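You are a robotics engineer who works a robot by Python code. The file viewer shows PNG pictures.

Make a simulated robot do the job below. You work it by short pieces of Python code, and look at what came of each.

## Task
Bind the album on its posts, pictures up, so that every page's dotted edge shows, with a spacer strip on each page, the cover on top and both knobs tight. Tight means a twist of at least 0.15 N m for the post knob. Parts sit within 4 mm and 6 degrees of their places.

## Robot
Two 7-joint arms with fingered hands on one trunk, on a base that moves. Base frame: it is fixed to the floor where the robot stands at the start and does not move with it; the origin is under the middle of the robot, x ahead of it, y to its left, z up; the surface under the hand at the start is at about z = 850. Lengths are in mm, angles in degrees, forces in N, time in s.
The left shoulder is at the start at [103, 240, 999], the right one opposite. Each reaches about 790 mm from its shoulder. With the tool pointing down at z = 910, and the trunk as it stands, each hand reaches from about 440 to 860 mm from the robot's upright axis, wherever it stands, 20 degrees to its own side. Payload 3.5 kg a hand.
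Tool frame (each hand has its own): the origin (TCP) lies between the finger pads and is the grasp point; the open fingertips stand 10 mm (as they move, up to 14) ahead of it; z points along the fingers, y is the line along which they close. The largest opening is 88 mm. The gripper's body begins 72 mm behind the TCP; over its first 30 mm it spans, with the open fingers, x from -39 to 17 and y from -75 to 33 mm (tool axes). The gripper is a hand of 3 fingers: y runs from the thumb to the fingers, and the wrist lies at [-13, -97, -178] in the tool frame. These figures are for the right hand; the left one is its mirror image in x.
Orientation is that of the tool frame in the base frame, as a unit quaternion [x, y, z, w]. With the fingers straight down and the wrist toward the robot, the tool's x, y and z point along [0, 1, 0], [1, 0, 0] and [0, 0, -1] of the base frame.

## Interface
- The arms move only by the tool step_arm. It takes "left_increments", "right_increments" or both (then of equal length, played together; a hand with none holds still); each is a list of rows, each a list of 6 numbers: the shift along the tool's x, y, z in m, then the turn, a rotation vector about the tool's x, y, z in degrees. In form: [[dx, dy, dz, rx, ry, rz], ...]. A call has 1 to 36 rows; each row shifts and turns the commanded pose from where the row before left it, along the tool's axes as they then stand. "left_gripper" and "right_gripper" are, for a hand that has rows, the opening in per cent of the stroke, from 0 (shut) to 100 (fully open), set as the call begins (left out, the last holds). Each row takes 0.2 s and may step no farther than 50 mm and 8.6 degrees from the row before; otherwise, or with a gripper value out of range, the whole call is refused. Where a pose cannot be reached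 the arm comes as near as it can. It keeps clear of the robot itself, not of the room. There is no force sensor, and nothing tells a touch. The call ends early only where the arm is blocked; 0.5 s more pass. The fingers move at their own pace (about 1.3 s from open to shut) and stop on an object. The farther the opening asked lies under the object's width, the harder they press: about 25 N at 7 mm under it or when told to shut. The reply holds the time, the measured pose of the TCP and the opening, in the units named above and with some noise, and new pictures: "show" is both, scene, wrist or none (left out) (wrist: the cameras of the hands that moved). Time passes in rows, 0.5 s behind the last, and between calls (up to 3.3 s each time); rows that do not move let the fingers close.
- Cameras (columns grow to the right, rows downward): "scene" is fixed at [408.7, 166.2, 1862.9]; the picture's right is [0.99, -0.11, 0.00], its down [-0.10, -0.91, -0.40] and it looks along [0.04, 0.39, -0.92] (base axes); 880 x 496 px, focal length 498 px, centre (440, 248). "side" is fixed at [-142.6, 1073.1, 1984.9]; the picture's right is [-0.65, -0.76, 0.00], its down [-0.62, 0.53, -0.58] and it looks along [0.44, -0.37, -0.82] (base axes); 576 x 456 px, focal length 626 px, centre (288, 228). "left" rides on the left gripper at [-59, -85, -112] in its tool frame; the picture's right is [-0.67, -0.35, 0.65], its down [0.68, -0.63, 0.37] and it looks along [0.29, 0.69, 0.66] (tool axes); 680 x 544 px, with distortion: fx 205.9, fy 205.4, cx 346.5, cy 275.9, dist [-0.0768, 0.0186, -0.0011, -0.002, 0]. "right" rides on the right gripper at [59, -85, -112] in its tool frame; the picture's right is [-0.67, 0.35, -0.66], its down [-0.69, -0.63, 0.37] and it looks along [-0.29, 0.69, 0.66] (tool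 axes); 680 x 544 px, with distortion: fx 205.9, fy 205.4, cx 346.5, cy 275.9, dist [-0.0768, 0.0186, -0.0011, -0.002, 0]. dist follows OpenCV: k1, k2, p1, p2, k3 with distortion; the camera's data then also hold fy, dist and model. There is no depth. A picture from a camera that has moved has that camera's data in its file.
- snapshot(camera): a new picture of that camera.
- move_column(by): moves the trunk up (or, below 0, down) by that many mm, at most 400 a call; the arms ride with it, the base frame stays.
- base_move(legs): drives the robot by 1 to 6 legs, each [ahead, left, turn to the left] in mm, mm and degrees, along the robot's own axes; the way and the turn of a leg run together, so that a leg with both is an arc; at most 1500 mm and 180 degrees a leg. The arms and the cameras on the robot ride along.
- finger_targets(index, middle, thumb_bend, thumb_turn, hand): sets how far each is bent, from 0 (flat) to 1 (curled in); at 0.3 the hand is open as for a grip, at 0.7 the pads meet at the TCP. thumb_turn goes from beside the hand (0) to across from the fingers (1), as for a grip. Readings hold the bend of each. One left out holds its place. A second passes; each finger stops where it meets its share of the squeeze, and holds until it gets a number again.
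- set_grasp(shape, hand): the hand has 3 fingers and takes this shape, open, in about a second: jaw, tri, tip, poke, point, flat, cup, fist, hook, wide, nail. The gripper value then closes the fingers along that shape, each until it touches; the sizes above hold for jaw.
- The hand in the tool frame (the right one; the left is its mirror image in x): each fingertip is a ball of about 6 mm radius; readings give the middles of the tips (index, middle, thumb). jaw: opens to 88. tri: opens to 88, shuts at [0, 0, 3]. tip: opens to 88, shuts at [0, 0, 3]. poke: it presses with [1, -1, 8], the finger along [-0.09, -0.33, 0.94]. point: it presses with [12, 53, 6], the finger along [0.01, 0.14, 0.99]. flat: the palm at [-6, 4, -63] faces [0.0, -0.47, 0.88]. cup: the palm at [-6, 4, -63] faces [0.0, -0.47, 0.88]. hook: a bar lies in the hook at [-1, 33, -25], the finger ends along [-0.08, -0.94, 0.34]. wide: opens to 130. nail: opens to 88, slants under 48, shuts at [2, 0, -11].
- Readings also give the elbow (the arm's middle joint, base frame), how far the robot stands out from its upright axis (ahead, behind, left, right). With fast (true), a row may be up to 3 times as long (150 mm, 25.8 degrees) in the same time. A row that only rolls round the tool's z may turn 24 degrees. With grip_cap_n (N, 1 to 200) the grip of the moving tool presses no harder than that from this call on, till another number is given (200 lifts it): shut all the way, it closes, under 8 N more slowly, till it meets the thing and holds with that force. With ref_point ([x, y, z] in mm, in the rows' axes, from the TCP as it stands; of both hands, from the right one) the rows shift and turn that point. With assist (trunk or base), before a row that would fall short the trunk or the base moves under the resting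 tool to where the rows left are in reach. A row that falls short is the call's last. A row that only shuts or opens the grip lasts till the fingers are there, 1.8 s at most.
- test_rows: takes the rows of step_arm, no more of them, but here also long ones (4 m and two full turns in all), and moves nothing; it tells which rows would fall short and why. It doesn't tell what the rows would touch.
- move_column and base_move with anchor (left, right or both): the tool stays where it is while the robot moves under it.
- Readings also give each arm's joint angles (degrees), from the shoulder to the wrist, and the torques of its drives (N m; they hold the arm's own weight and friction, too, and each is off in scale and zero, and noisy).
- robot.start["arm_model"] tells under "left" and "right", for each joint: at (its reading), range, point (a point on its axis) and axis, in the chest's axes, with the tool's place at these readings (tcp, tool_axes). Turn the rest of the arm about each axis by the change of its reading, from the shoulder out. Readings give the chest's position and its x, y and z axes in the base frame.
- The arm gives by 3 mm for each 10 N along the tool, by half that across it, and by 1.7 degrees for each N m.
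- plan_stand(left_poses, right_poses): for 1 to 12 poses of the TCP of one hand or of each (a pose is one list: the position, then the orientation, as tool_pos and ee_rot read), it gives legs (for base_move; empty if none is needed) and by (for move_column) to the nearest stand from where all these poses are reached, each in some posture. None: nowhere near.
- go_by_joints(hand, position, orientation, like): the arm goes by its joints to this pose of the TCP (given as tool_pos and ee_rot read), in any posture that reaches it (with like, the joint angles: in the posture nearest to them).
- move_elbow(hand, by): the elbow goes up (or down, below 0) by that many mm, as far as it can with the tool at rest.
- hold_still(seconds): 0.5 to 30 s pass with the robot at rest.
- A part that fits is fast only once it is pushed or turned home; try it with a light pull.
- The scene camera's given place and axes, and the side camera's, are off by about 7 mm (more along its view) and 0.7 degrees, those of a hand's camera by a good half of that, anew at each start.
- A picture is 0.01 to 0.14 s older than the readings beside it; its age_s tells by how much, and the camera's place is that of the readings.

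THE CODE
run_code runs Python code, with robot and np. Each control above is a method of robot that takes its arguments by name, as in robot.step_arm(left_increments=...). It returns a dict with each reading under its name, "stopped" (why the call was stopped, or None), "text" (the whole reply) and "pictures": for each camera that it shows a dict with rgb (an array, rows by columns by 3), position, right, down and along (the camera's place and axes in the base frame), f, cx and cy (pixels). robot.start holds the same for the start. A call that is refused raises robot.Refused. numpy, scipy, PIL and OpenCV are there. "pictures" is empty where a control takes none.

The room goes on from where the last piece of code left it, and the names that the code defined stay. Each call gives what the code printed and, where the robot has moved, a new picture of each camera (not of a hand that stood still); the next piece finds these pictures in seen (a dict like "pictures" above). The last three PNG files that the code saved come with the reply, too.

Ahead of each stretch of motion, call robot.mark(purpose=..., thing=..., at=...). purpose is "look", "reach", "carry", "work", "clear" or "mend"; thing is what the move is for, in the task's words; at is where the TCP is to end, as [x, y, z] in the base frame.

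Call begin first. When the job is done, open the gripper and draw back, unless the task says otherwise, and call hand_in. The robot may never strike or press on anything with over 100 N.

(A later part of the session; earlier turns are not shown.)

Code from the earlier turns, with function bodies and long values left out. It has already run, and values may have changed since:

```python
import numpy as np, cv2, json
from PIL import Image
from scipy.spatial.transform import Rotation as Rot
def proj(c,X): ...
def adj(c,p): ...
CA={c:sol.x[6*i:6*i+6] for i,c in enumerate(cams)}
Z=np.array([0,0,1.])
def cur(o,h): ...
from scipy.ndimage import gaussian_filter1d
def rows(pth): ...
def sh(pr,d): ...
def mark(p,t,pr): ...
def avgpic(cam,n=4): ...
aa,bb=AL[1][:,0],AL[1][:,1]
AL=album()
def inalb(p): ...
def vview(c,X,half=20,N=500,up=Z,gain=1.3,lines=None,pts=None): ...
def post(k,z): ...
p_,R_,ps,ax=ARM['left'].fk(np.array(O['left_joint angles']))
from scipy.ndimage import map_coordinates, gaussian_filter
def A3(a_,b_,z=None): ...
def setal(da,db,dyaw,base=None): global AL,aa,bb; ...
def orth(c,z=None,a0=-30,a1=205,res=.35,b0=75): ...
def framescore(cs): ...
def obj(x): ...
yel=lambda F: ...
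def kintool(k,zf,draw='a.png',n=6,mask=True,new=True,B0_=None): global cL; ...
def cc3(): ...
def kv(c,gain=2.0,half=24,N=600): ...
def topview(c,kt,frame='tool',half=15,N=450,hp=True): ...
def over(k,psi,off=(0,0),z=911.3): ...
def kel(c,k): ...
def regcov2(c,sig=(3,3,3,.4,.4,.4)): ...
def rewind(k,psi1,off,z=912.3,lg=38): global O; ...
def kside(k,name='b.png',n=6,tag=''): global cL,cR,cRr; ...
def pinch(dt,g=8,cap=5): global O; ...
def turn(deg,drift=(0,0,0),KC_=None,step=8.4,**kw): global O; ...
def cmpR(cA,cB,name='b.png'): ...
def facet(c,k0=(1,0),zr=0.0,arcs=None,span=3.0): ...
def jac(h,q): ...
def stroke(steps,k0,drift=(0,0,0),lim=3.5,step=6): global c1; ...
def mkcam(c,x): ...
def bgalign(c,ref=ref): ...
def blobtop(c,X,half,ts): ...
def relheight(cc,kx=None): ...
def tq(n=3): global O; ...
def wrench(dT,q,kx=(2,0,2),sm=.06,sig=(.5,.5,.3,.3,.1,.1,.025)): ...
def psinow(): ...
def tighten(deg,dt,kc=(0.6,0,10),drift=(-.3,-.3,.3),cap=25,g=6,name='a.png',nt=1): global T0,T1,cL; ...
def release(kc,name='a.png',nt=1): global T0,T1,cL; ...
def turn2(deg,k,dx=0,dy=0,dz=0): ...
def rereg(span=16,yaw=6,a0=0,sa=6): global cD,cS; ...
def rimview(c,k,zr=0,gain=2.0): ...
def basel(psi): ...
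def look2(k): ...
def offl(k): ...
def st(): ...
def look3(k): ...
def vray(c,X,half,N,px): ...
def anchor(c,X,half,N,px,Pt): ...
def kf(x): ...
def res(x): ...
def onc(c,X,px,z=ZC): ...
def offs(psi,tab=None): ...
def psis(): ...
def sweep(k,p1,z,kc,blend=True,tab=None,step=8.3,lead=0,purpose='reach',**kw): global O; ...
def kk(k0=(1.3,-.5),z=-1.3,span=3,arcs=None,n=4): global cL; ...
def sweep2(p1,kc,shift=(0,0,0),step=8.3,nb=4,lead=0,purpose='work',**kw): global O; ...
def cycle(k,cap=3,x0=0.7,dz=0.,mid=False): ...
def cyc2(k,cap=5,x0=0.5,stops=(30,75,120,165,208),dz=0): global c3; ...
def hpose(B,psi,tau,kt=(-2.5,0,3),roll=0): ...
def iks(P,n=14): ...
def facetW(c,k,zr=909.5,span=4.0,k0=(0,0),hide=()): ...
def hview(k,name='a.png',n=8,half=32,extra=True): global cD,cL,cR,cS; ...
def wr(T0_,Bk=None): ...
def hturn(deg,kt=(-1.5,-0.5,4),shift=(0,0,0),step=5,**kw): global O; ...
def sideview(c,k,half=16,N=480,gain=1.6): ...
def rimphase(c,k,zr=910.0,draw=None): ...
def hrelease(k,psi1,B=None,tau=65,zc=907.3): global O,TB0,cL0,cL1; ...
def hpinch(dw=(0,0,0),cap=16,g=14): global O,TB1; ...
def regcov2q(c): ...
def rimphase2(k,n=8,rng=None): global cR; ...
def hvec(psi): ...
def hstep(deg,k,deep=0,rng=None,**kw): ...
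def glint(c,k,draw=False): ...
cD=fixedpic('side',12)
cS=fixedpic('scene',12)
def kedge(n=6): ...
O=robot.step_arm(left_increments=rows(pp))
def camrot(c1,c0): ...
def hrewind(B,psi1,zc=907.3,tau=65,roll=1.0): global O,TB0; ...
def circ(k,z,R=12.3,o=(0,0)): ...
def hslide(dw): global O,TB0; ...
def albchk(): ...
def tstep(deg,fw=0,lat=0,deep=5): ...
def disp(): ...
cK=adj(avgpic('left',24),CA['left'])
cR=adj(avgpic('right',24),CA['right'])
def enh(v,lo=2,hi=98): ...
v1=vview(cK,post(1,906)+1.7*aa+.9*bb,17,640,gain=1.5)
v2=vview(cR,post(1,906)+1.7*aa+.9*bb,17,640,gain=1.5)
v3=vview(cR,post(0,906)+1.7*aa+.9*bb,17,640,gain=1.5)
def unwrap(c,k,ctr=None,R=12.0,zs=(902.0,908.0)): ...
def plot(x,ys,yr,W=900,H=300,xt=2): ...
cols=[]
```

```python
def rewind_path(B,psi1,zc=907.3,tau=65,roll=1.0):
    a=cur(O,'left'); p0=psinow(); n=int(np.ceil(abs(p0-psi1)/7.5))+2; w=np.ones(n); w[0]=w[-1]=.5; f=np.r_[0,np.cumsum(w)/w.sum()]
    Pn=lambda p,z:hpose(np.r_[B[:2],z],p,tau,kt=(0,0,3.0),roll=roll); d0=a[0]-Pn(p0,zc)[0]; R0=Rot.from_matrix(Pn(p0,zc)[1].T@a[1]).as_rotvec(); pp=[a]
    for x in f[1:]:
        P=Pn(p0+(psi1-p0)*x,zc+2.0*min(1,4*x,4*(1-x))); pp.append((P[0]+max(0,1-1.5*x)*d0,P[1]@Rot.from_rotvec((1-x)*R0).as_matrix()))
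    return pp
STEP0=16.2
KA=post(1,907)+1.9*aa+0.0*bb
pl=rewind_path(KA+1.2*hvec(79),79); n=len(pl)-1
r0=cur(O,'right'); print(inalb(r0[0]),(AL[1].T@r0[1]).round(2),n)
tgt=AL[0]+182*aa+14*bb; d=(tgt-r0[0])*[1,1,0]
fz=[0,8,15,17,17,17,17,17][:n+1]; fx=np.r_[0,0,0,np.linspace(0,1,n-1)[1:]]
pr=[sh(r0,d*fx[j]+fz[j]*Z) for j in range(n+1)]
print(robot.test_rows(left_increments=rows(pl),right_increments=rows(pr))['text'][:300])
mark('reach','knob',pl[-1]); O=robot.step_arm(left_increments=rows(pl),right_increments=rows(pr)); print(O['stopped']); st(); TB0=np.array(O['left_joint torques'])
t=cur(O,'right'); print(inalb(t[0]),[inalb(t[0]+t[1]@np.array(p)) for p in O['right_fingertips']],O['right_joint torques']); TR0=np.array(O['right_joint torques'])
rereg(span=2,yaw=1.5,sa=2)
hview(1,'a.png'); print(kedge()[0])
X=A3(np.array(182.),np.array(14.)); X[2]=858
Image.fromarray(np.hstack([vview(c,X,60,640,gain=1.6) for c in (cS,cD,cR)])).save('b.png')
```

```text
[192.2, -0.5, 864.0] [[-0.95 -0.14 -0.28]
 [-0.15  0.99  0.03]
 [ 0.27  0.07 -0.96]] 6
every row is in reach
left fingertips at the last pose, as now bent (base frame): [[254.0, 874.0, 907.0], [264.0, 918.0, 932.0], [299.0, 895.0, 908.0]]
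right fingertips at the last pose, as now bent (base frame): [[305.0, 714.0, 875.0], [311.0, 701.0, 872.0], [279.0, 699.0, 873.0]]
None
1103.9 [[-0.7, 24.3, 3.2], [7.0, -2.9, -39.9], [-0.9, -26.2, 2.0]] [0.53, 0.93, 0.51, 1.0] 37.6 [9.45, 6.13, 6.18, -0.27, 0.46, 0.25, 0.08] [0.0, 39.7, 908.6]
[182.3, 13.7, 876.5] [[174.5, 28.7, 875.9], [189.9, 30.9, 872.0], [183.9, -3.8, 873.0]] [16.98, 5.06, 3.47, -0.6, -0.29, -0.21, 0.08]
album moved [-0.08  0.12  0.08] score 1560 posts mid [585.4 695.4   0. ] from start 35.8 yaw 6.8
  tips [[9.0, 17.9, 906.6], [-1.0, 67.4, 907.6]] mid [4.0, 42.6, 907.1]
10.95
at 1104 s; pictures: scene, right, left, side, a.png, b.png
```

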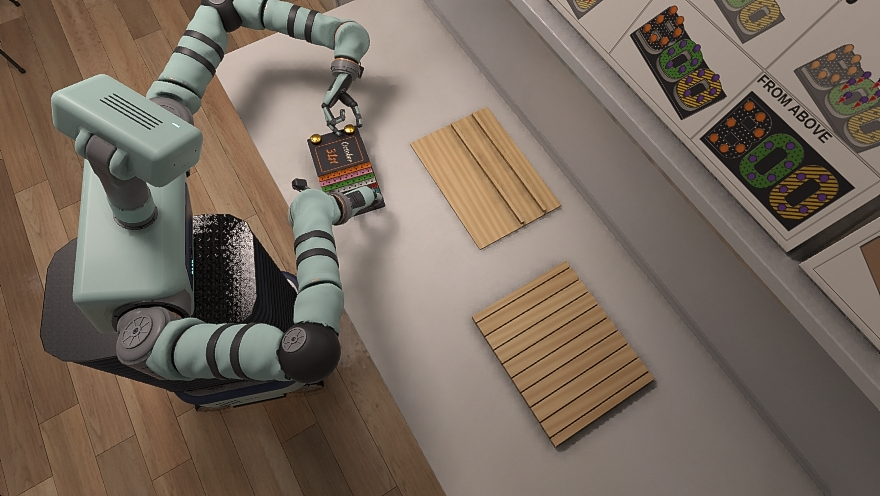

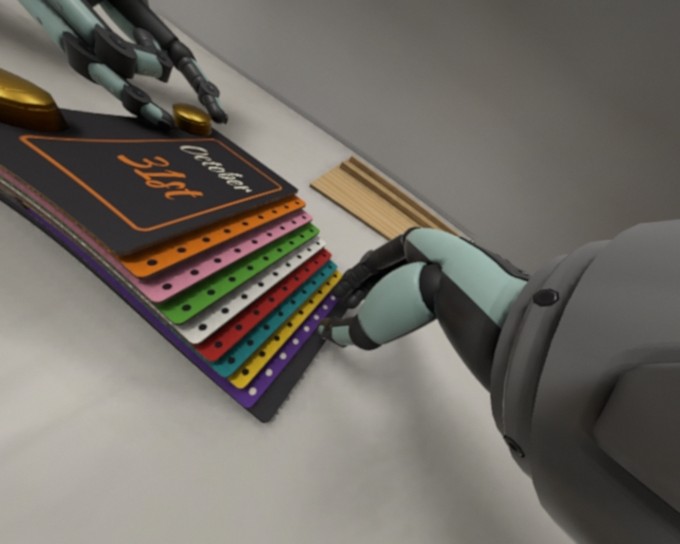

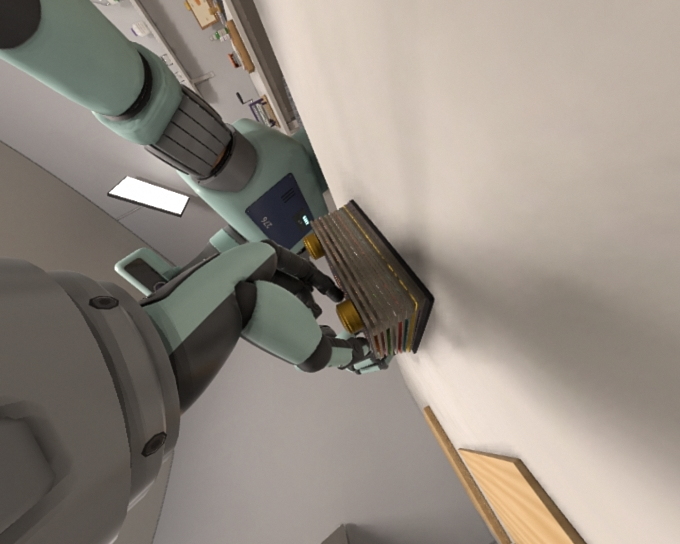

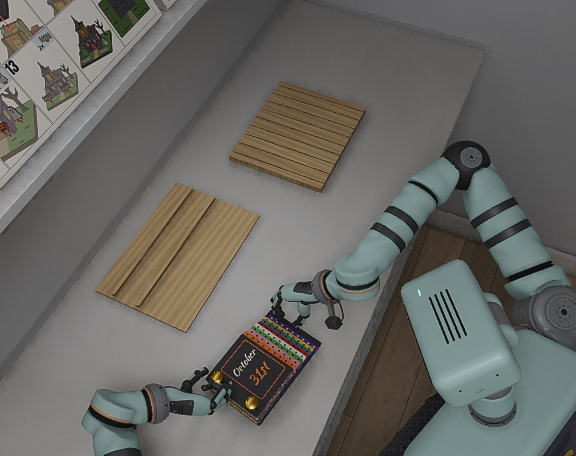

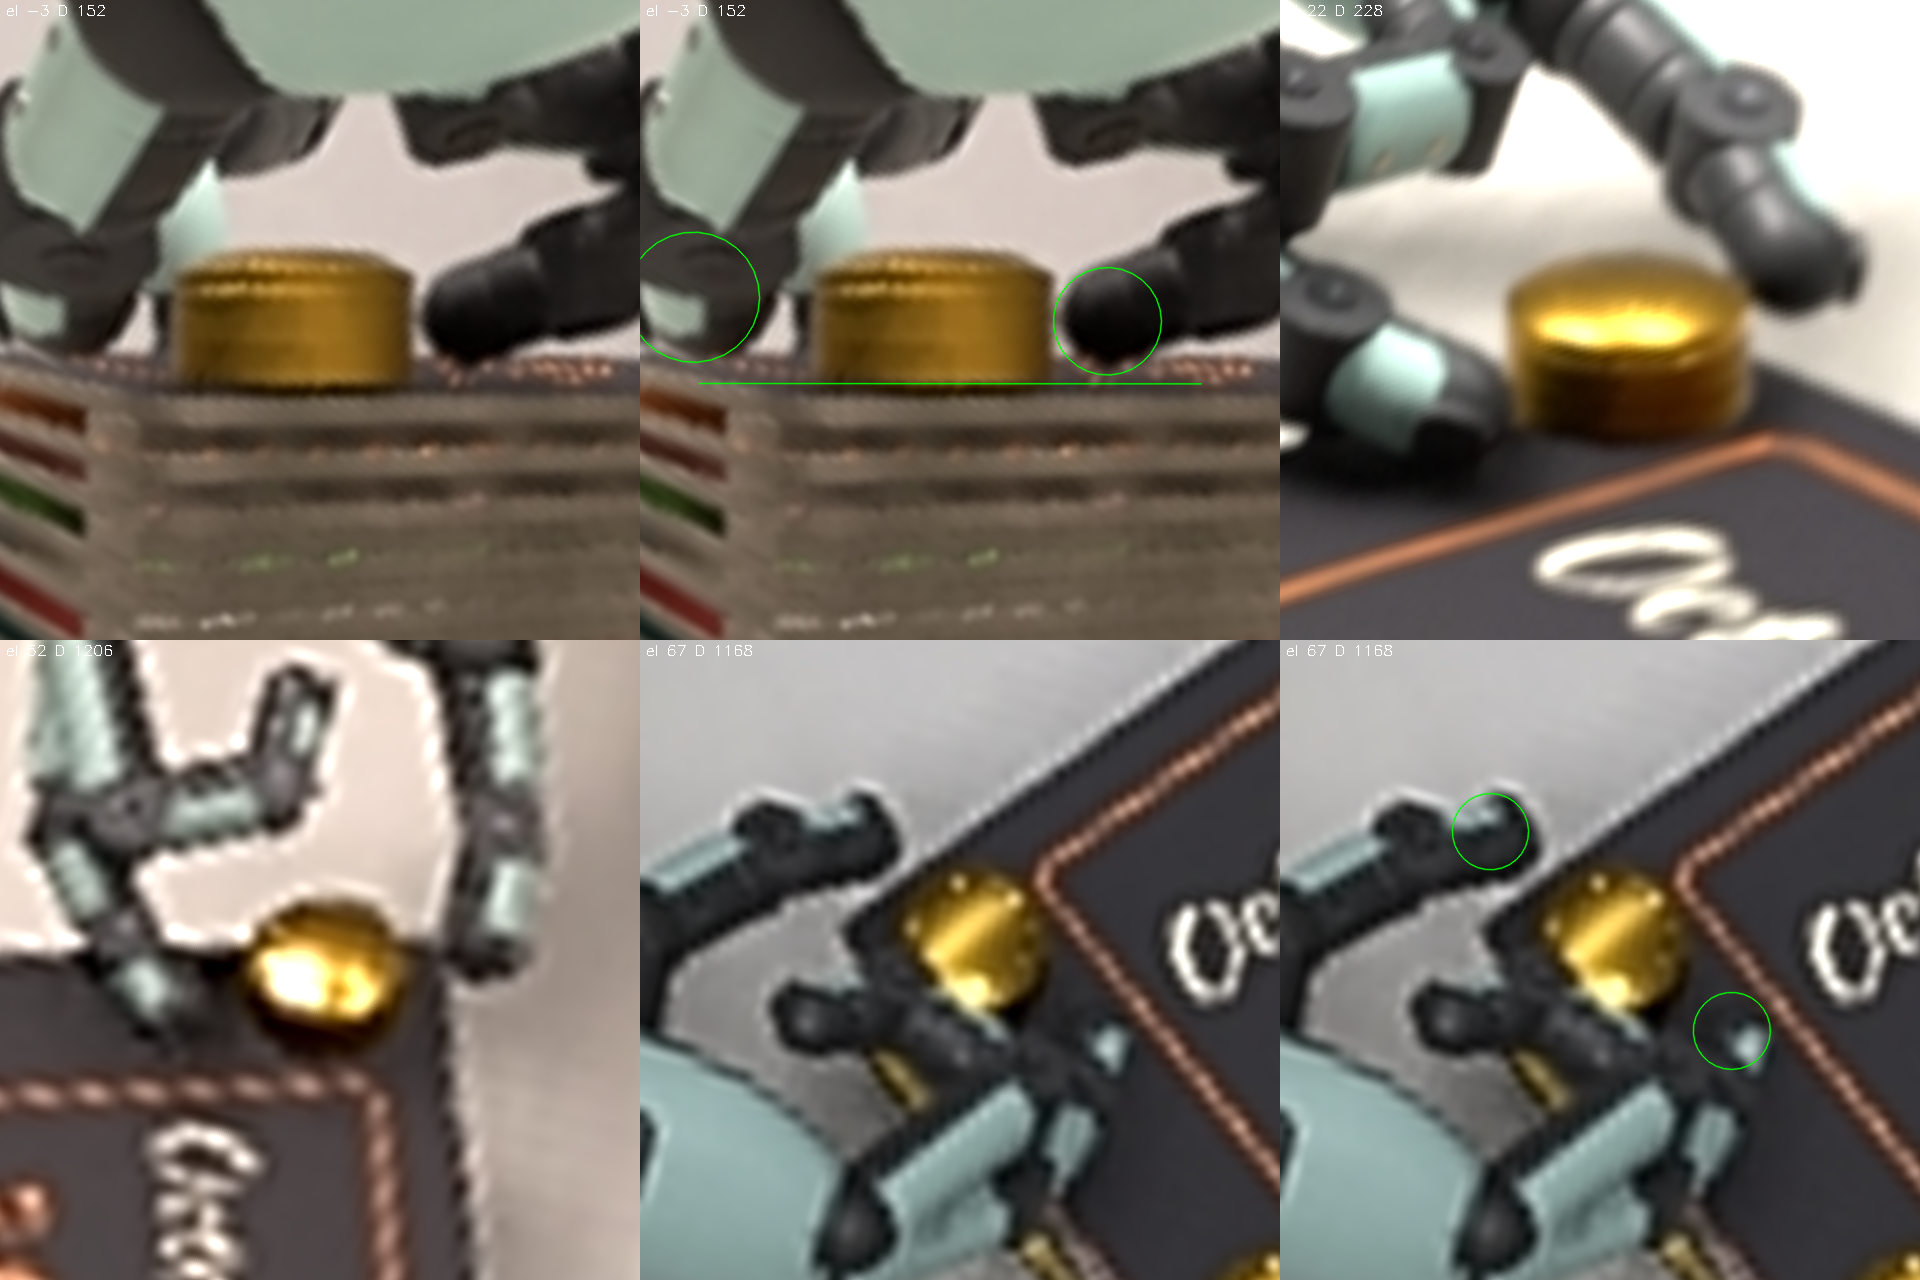

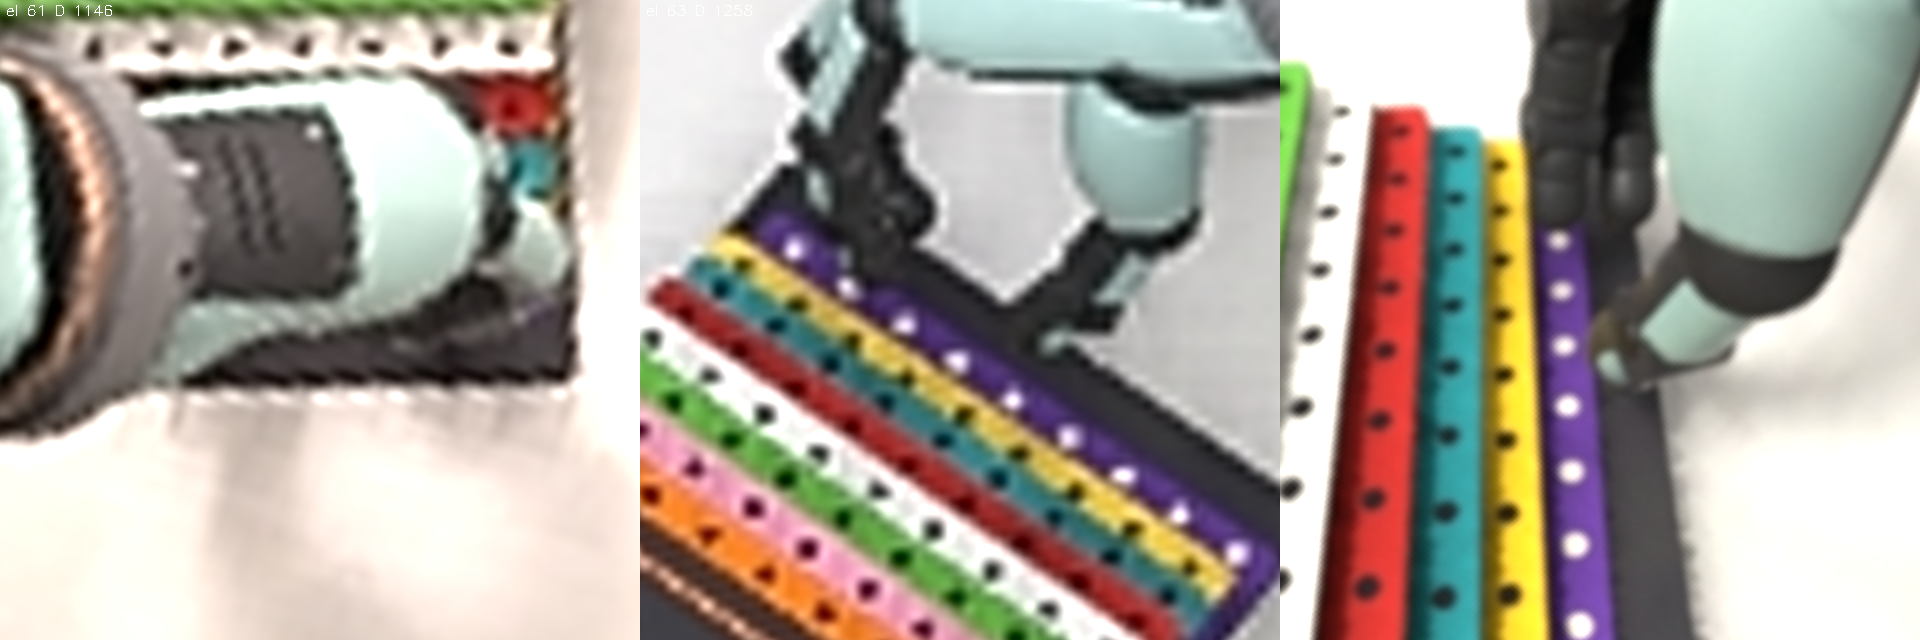

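```python
for i in range(2): rimphase2(1,n=12,rng=(-50,45))
cR1=adj(avgpic('right',16),CA['right'])
r0=cur(O,'right'); pr=[sh(r0,-z*Z+0.3*aa*z/20) for z in (0,8,14,18,20)]
mark('work','album',pr[-1]); O=robot.step_arm(right_increments=rows(pr)); print(O['stopped'])
t=cur(O,'right'); print(inalb(t[0]),[inalb(t[0]+t[1]@np.array(p)) for p in O['right_fingertips']],O['right_joint torques'])
J=jac('right',O['right_joint angles']); dT=np.array(O['right_joint torques'])-TR0; print(np.linalg.lstsq(J[:3].T,dT,rcond=None)[0].round(1))
rereg(span=2,yaw=1.5,sa=2)
for i in range(2): rimphase2(1,n=12,rng=(-50,45))
cR2=adj(avgpic('right',16),CA['right'])
v=[vview(c,post(1,906)+1.7*aa+.9*bb,17,640,gain=1.5) for c in (cR1,cR2)]
X=A3(np.array(182.),np.array(14.)); X[2]=858
Image.fromarray(np.vstack([np.hstack(v+[vview(cR2,X,50,640,gain=1.6)]),np.hstack([enh(x,2,70) for x in v]+[vview(cD,X,50,640,gain=1.6)])])).save('a.png')
```

```text
rim phase 14.2 amp 0.123 rms 0.047 z 910.0 over 96
  rim phase 14.5 amp 0.124 rms 0.048 z 910.0 over 96
None
[183.7, 12.0, 864.9] [[175.8, 27.0, 864.4], [189.6, 30.6, 860.1], [185.0, -4.0, 861.9]] [5.03, -0.94, -2.62, 1.25, 2.27, 0.75, -0.16]
[ 0.3  3.8 29.6]
album moved [-0.01 -0.09 -0.02] score 1892 posts mid [585.3 695.4   0. ] from start 35.9 yaw 6.8
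  rim phase 16.4 amp 0.074 rms 0.036 z 910.25 over 96
  rim phase 16.5 amp 0.073 rms 0.038 z 910.25 over 96
at 1105 s; pictures: scene, right, side, a.png
```

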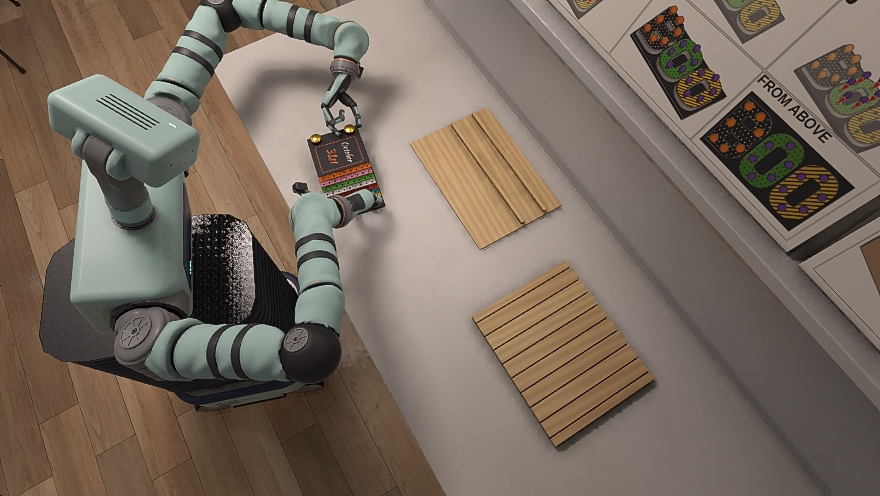

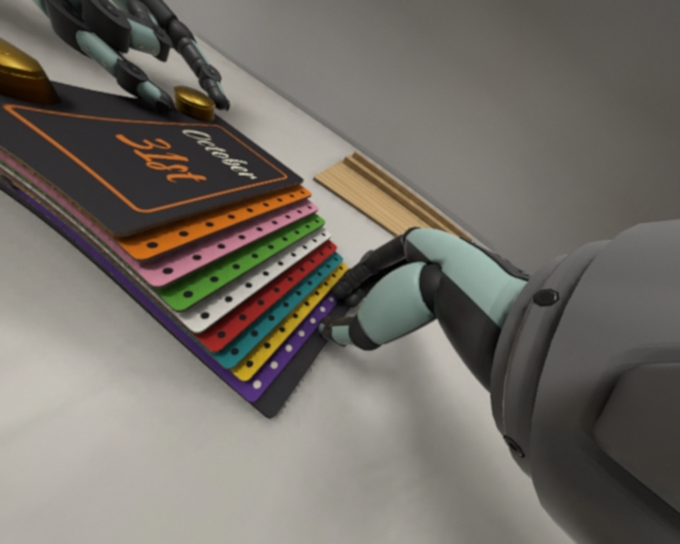

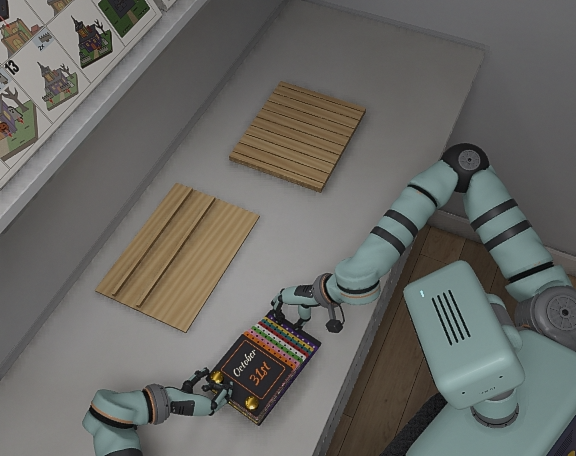

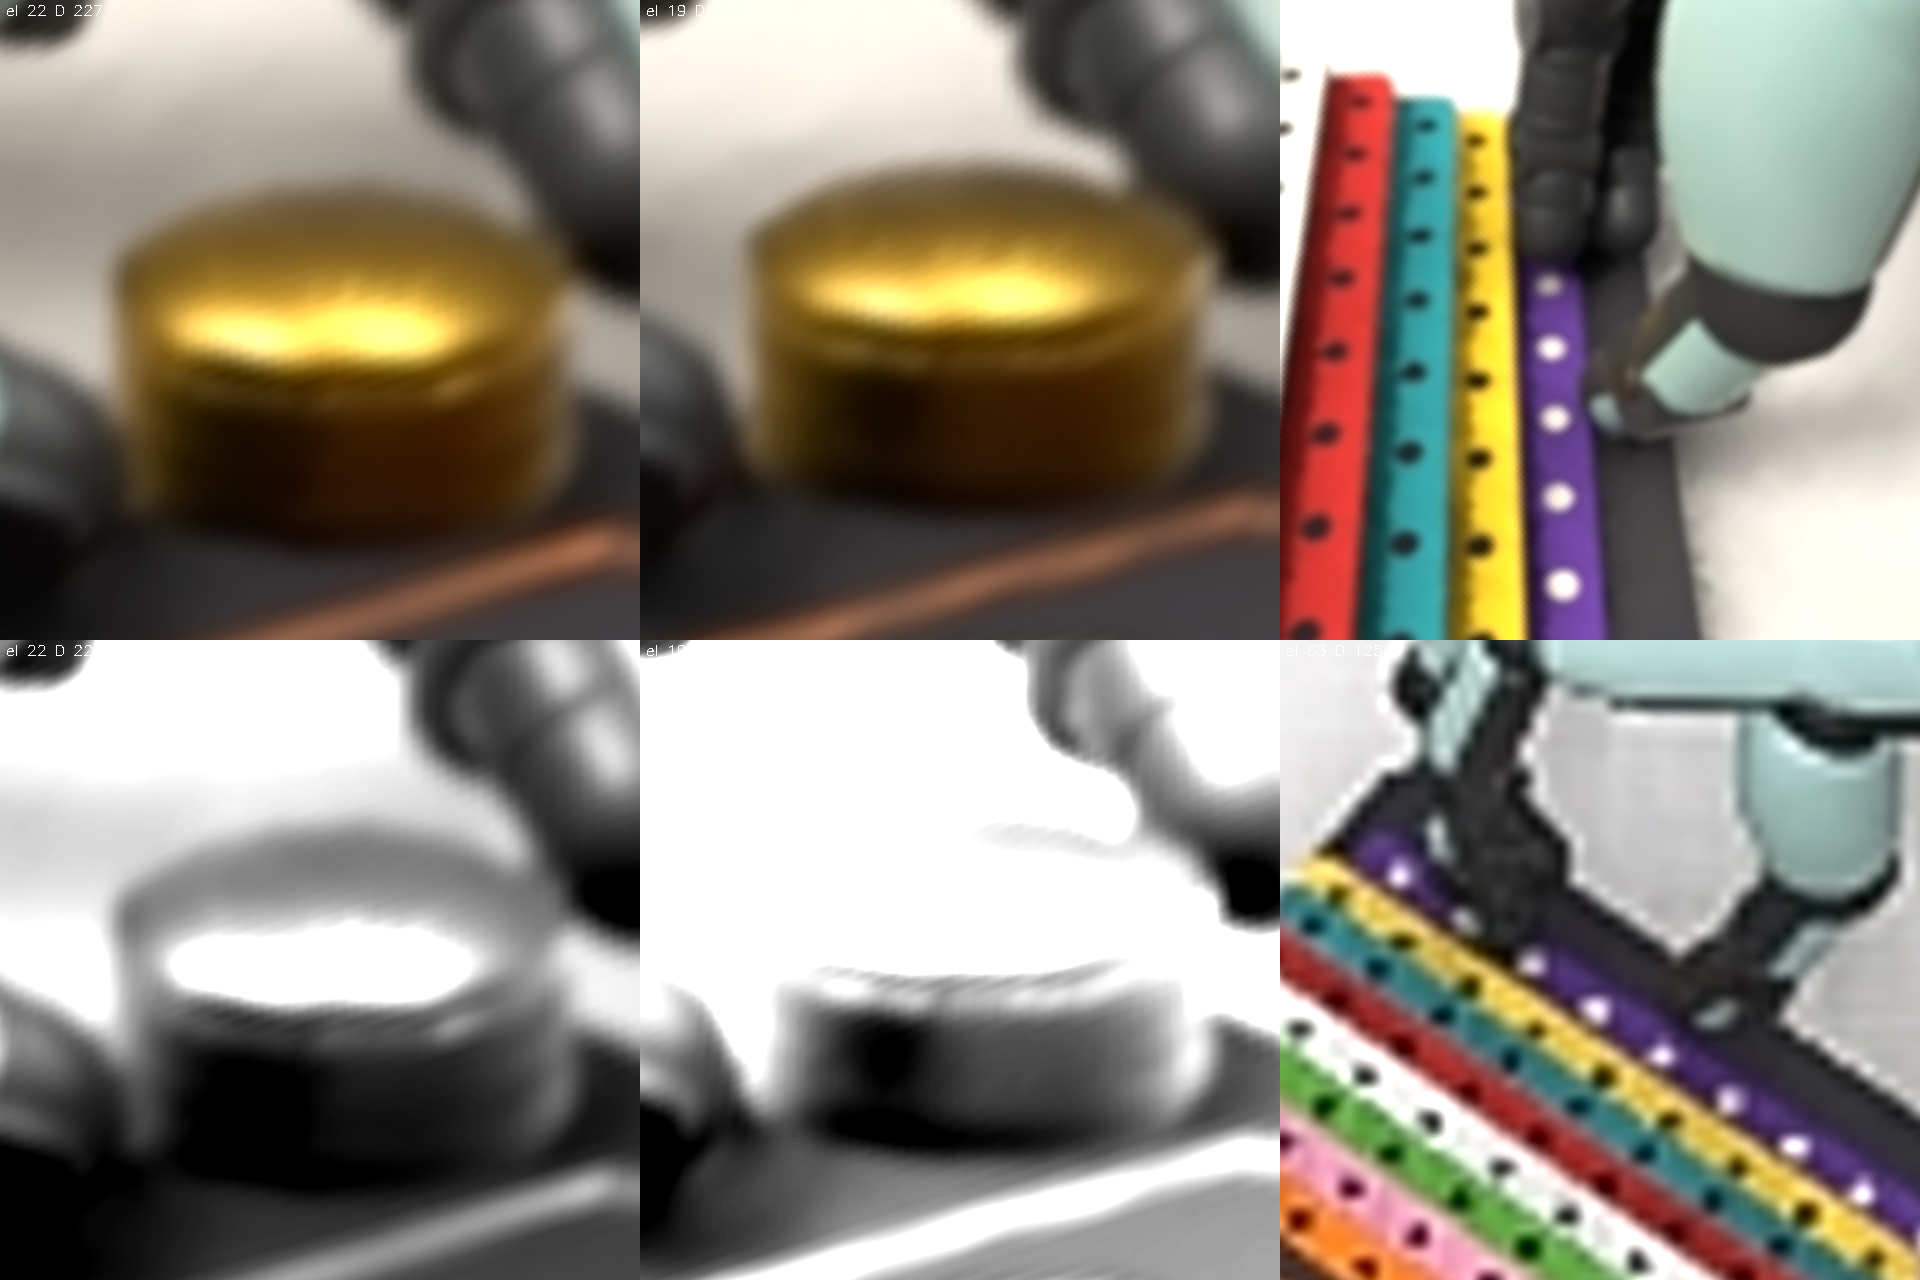

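```python
TB0=np.array(O['left_joint torques']); print(albchk(),kedge()[0])
hpinch((0,0,0),cap=30,g=10)
tp=np.array(O['left_fingertips']); print('apart',np.linalg.norm(tp[0]-tp[2]).round(1),albchk(),kedge()[0])
rimphase2(1,rng=(-50,15))
hview(1,'a.png')
```

```text
[0.4 0.1] 9.75
1107.0 [[-0.4, 13.8, 2.8], [6.8, -2.2, -49.4], [-1.2, -15.9, 2.1]] [0.64, 1.0, 0.6, 1.0] 19.8 [11.23, 7.55, 7.56, 0.25, 1.26, 0.99, 0.04] [1.8, 38.9, 907.6]
  hand pushes: along -1.5 y 2.4 up 4.9 | cw twist -0.209 dT [ 1.8   1.52  1.34  0.74  0.86  0.68 -0.01] resid [ 0.35  0.7  -0.03  0.37 -0.01 -0.04 -0.  ]
apart 29.7 [-0.1 -2.7] 11.8
  rim phase 4.4 amp 0.083 rms 0.077 z 911.0 over 66
  tips [[6.2, 27.3, 906.7], [-0.0, 56.4, 906.8]] mid [3.1, 41.8, 906.7]
at 1107 s; pictures: scene, right, left, side, a.png
```

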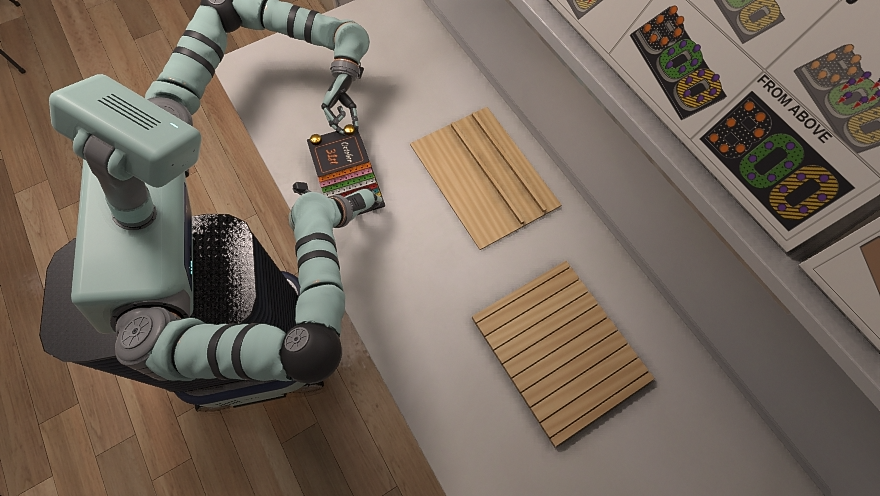

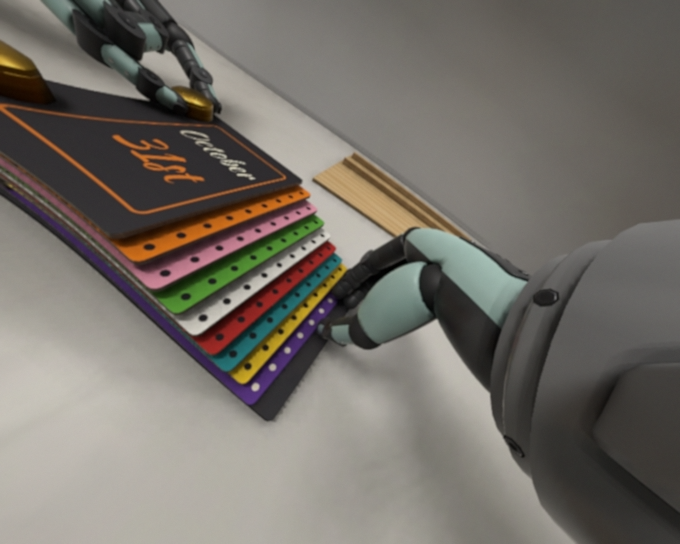

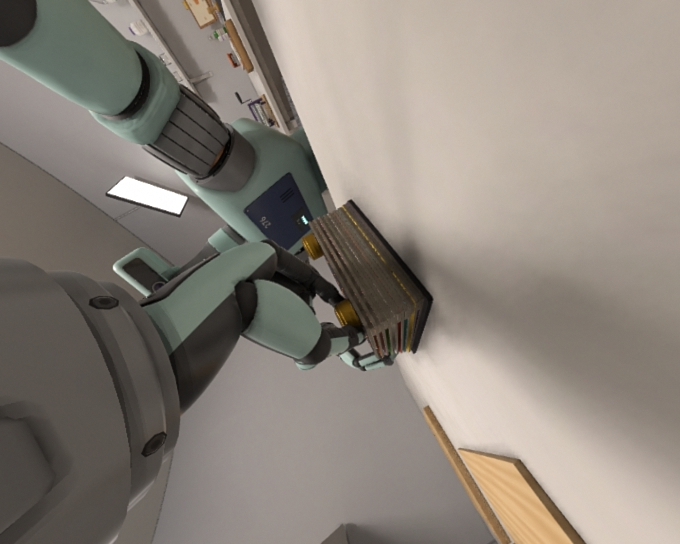

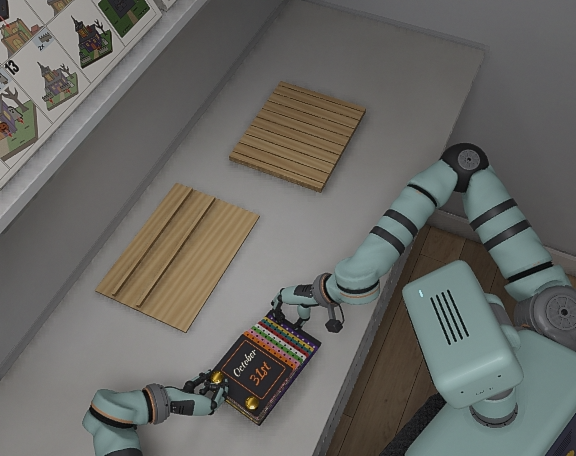

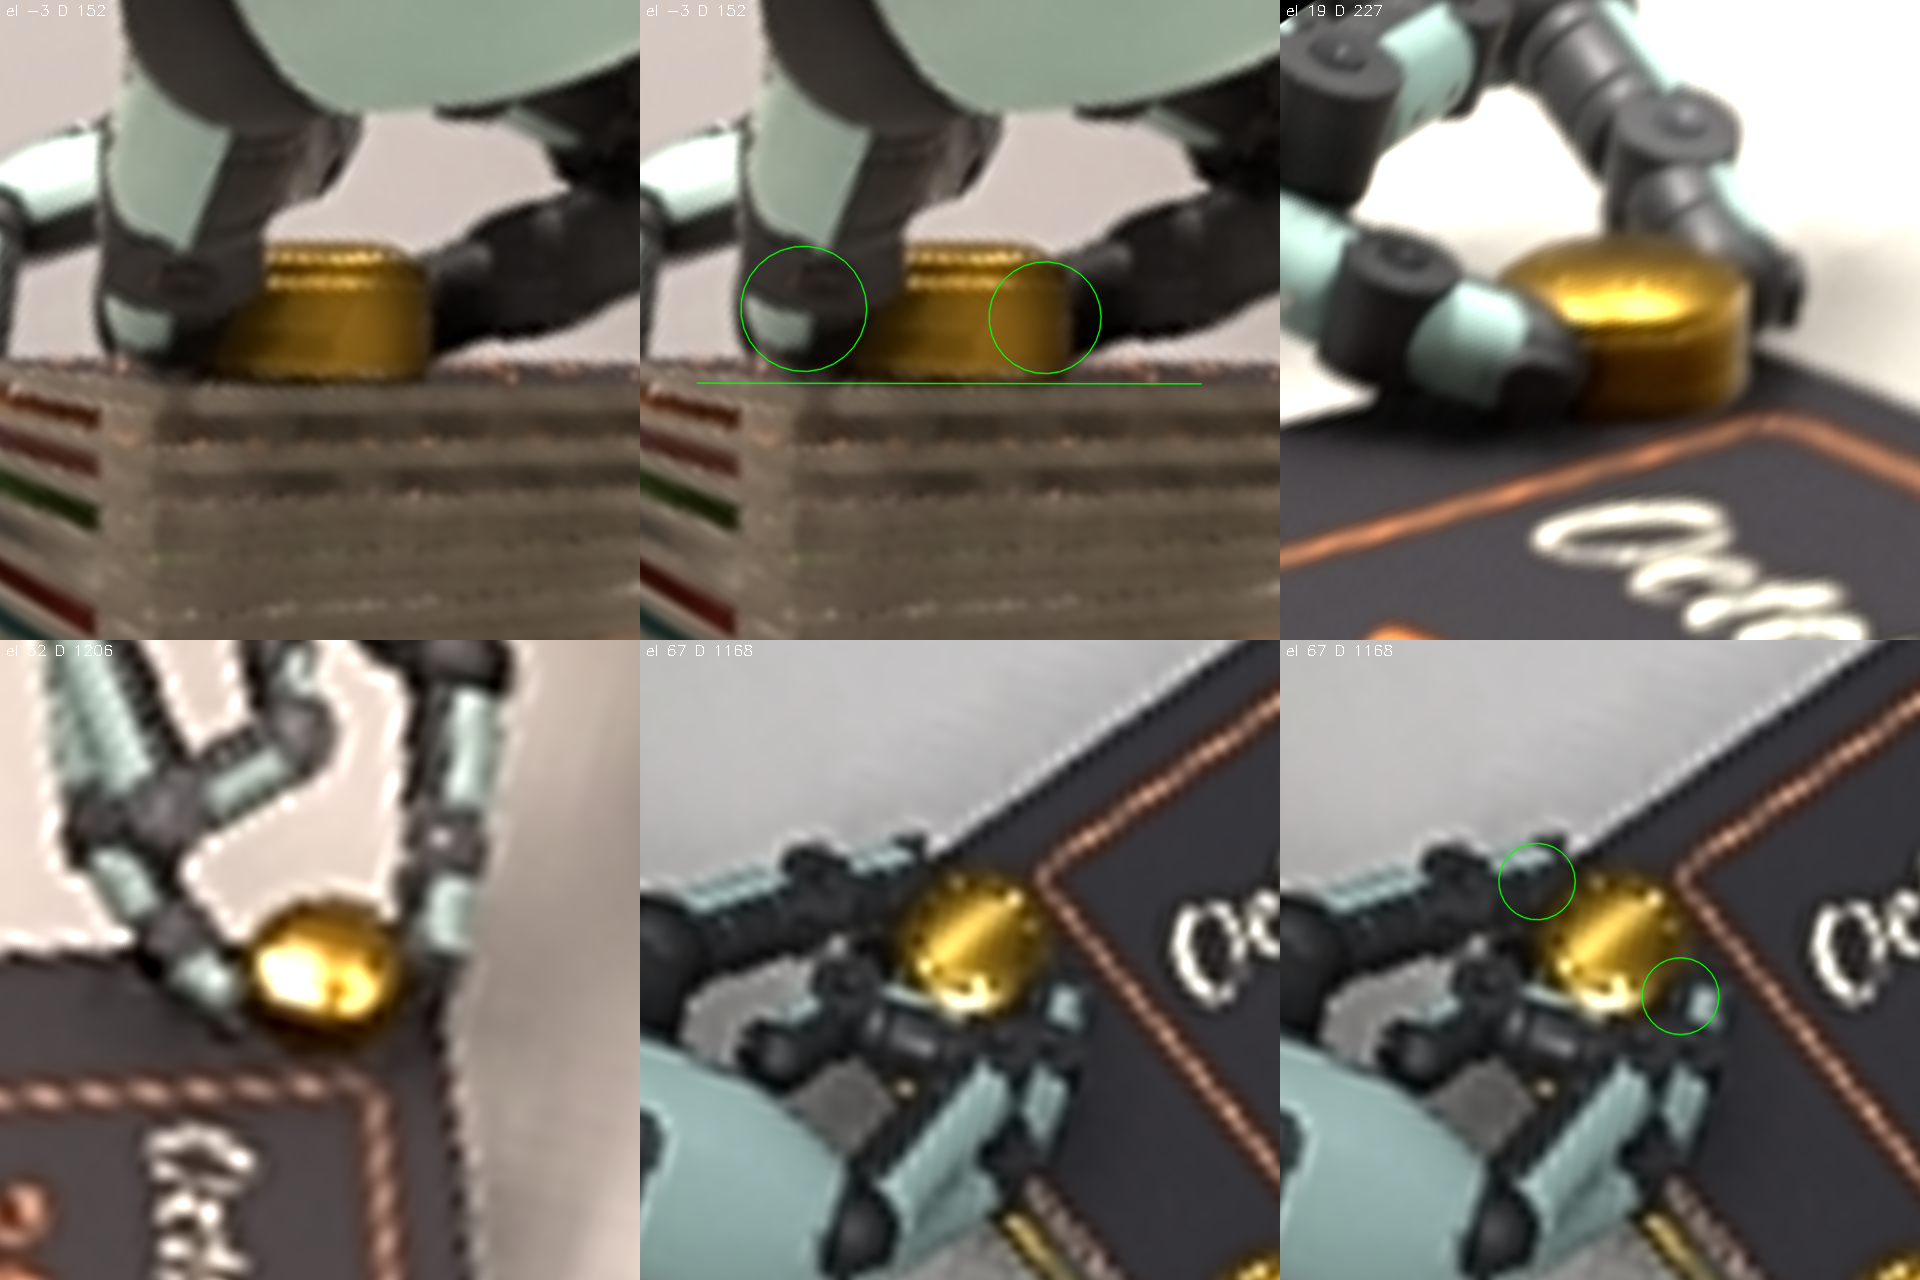

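```python
print([round(rimphase2(1,rng=(-60,hi)),1) for hi in (0,8)])
k0=kedge()[0]
for i in range(2):
    d,al=tstep(8.5,fw=0,lat=0,deep=2+max(0,(kedge()[0]-k0)*1.4)); ke=kedge()[0]; rimphase2(1,rng=(-58,10+5*i))
    if d<25 or ke<9.5 or ke>16 or abs(albchk()[1])>7: print('stop'); break
hview(1,'a.png')
```

```text
rim phase 29.2 amp 0.077 rms 0.061 z 910.75 over 61
  rim phase 1.2 amp 0.038 rms 0.090 z 910.75 over 69
[np.float64(29.2), np.float64(1.2)]
None psi 88.4
1107.9 [[-0.4, 14.0, 2.8], [6.8, -2.2, -49.4], [-1.0, -14.6, 2.3]] [0.63, 1.0, 0.6, 1.0] 18.7 [12.15, 8.68, 7.66, -0.3, 1.13, 1.21, 0.1] [2.2, 39.6, 908.1]
  hand pushes: along -4.3 y 2.2 up 5.9 | cw twist -0.238 dT [2.72 2.65 1.44 0.19 0.73 0.9  0.05] resid [ 1.32  0.55  0.1   0.46 -0.06 -0.03  0.01]
  tips apart 28.6 album [-0.2 -1.4] kedge 13.4
  rim phase 8.9 amp 0.101 rms 0.171 z 910.25 over 69
None psi 96.8
1108.7 [[-0.5, 16.4, 2.5], [6.8, -2.2, -49.4], [-1.4, -16.9, 1.8]] [0.6, 1.0, 0.6, 1.0] 18.7 [12.12, 8.52, 7.31, -1.09, 0.99, 1.27, 0.07] [3.5, 38.3, 908.7]
  hand pushes: along -5.4 y 1.6 up 6.1 | cw twist -0.088 dT [ 2.69  2.49  1.09 -0.6   0.59  0.96  0.02] resid [ 1.28 -0.09 -0.14  0.09 -0.04  0.    0.01]
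  tips apart 33.3 album [-1.  -1.6] kedge 14.95
  rim phase 13.8 amp 0.090 rms 0.053 z 910.0 over 74
  tips [[4.6, 22.4, 908.6], [7.5, 55.6, 908.6]] mid [6.0, 39.0, 908.6]
at 1109 s; pictures: scene, left, side, a.png
```

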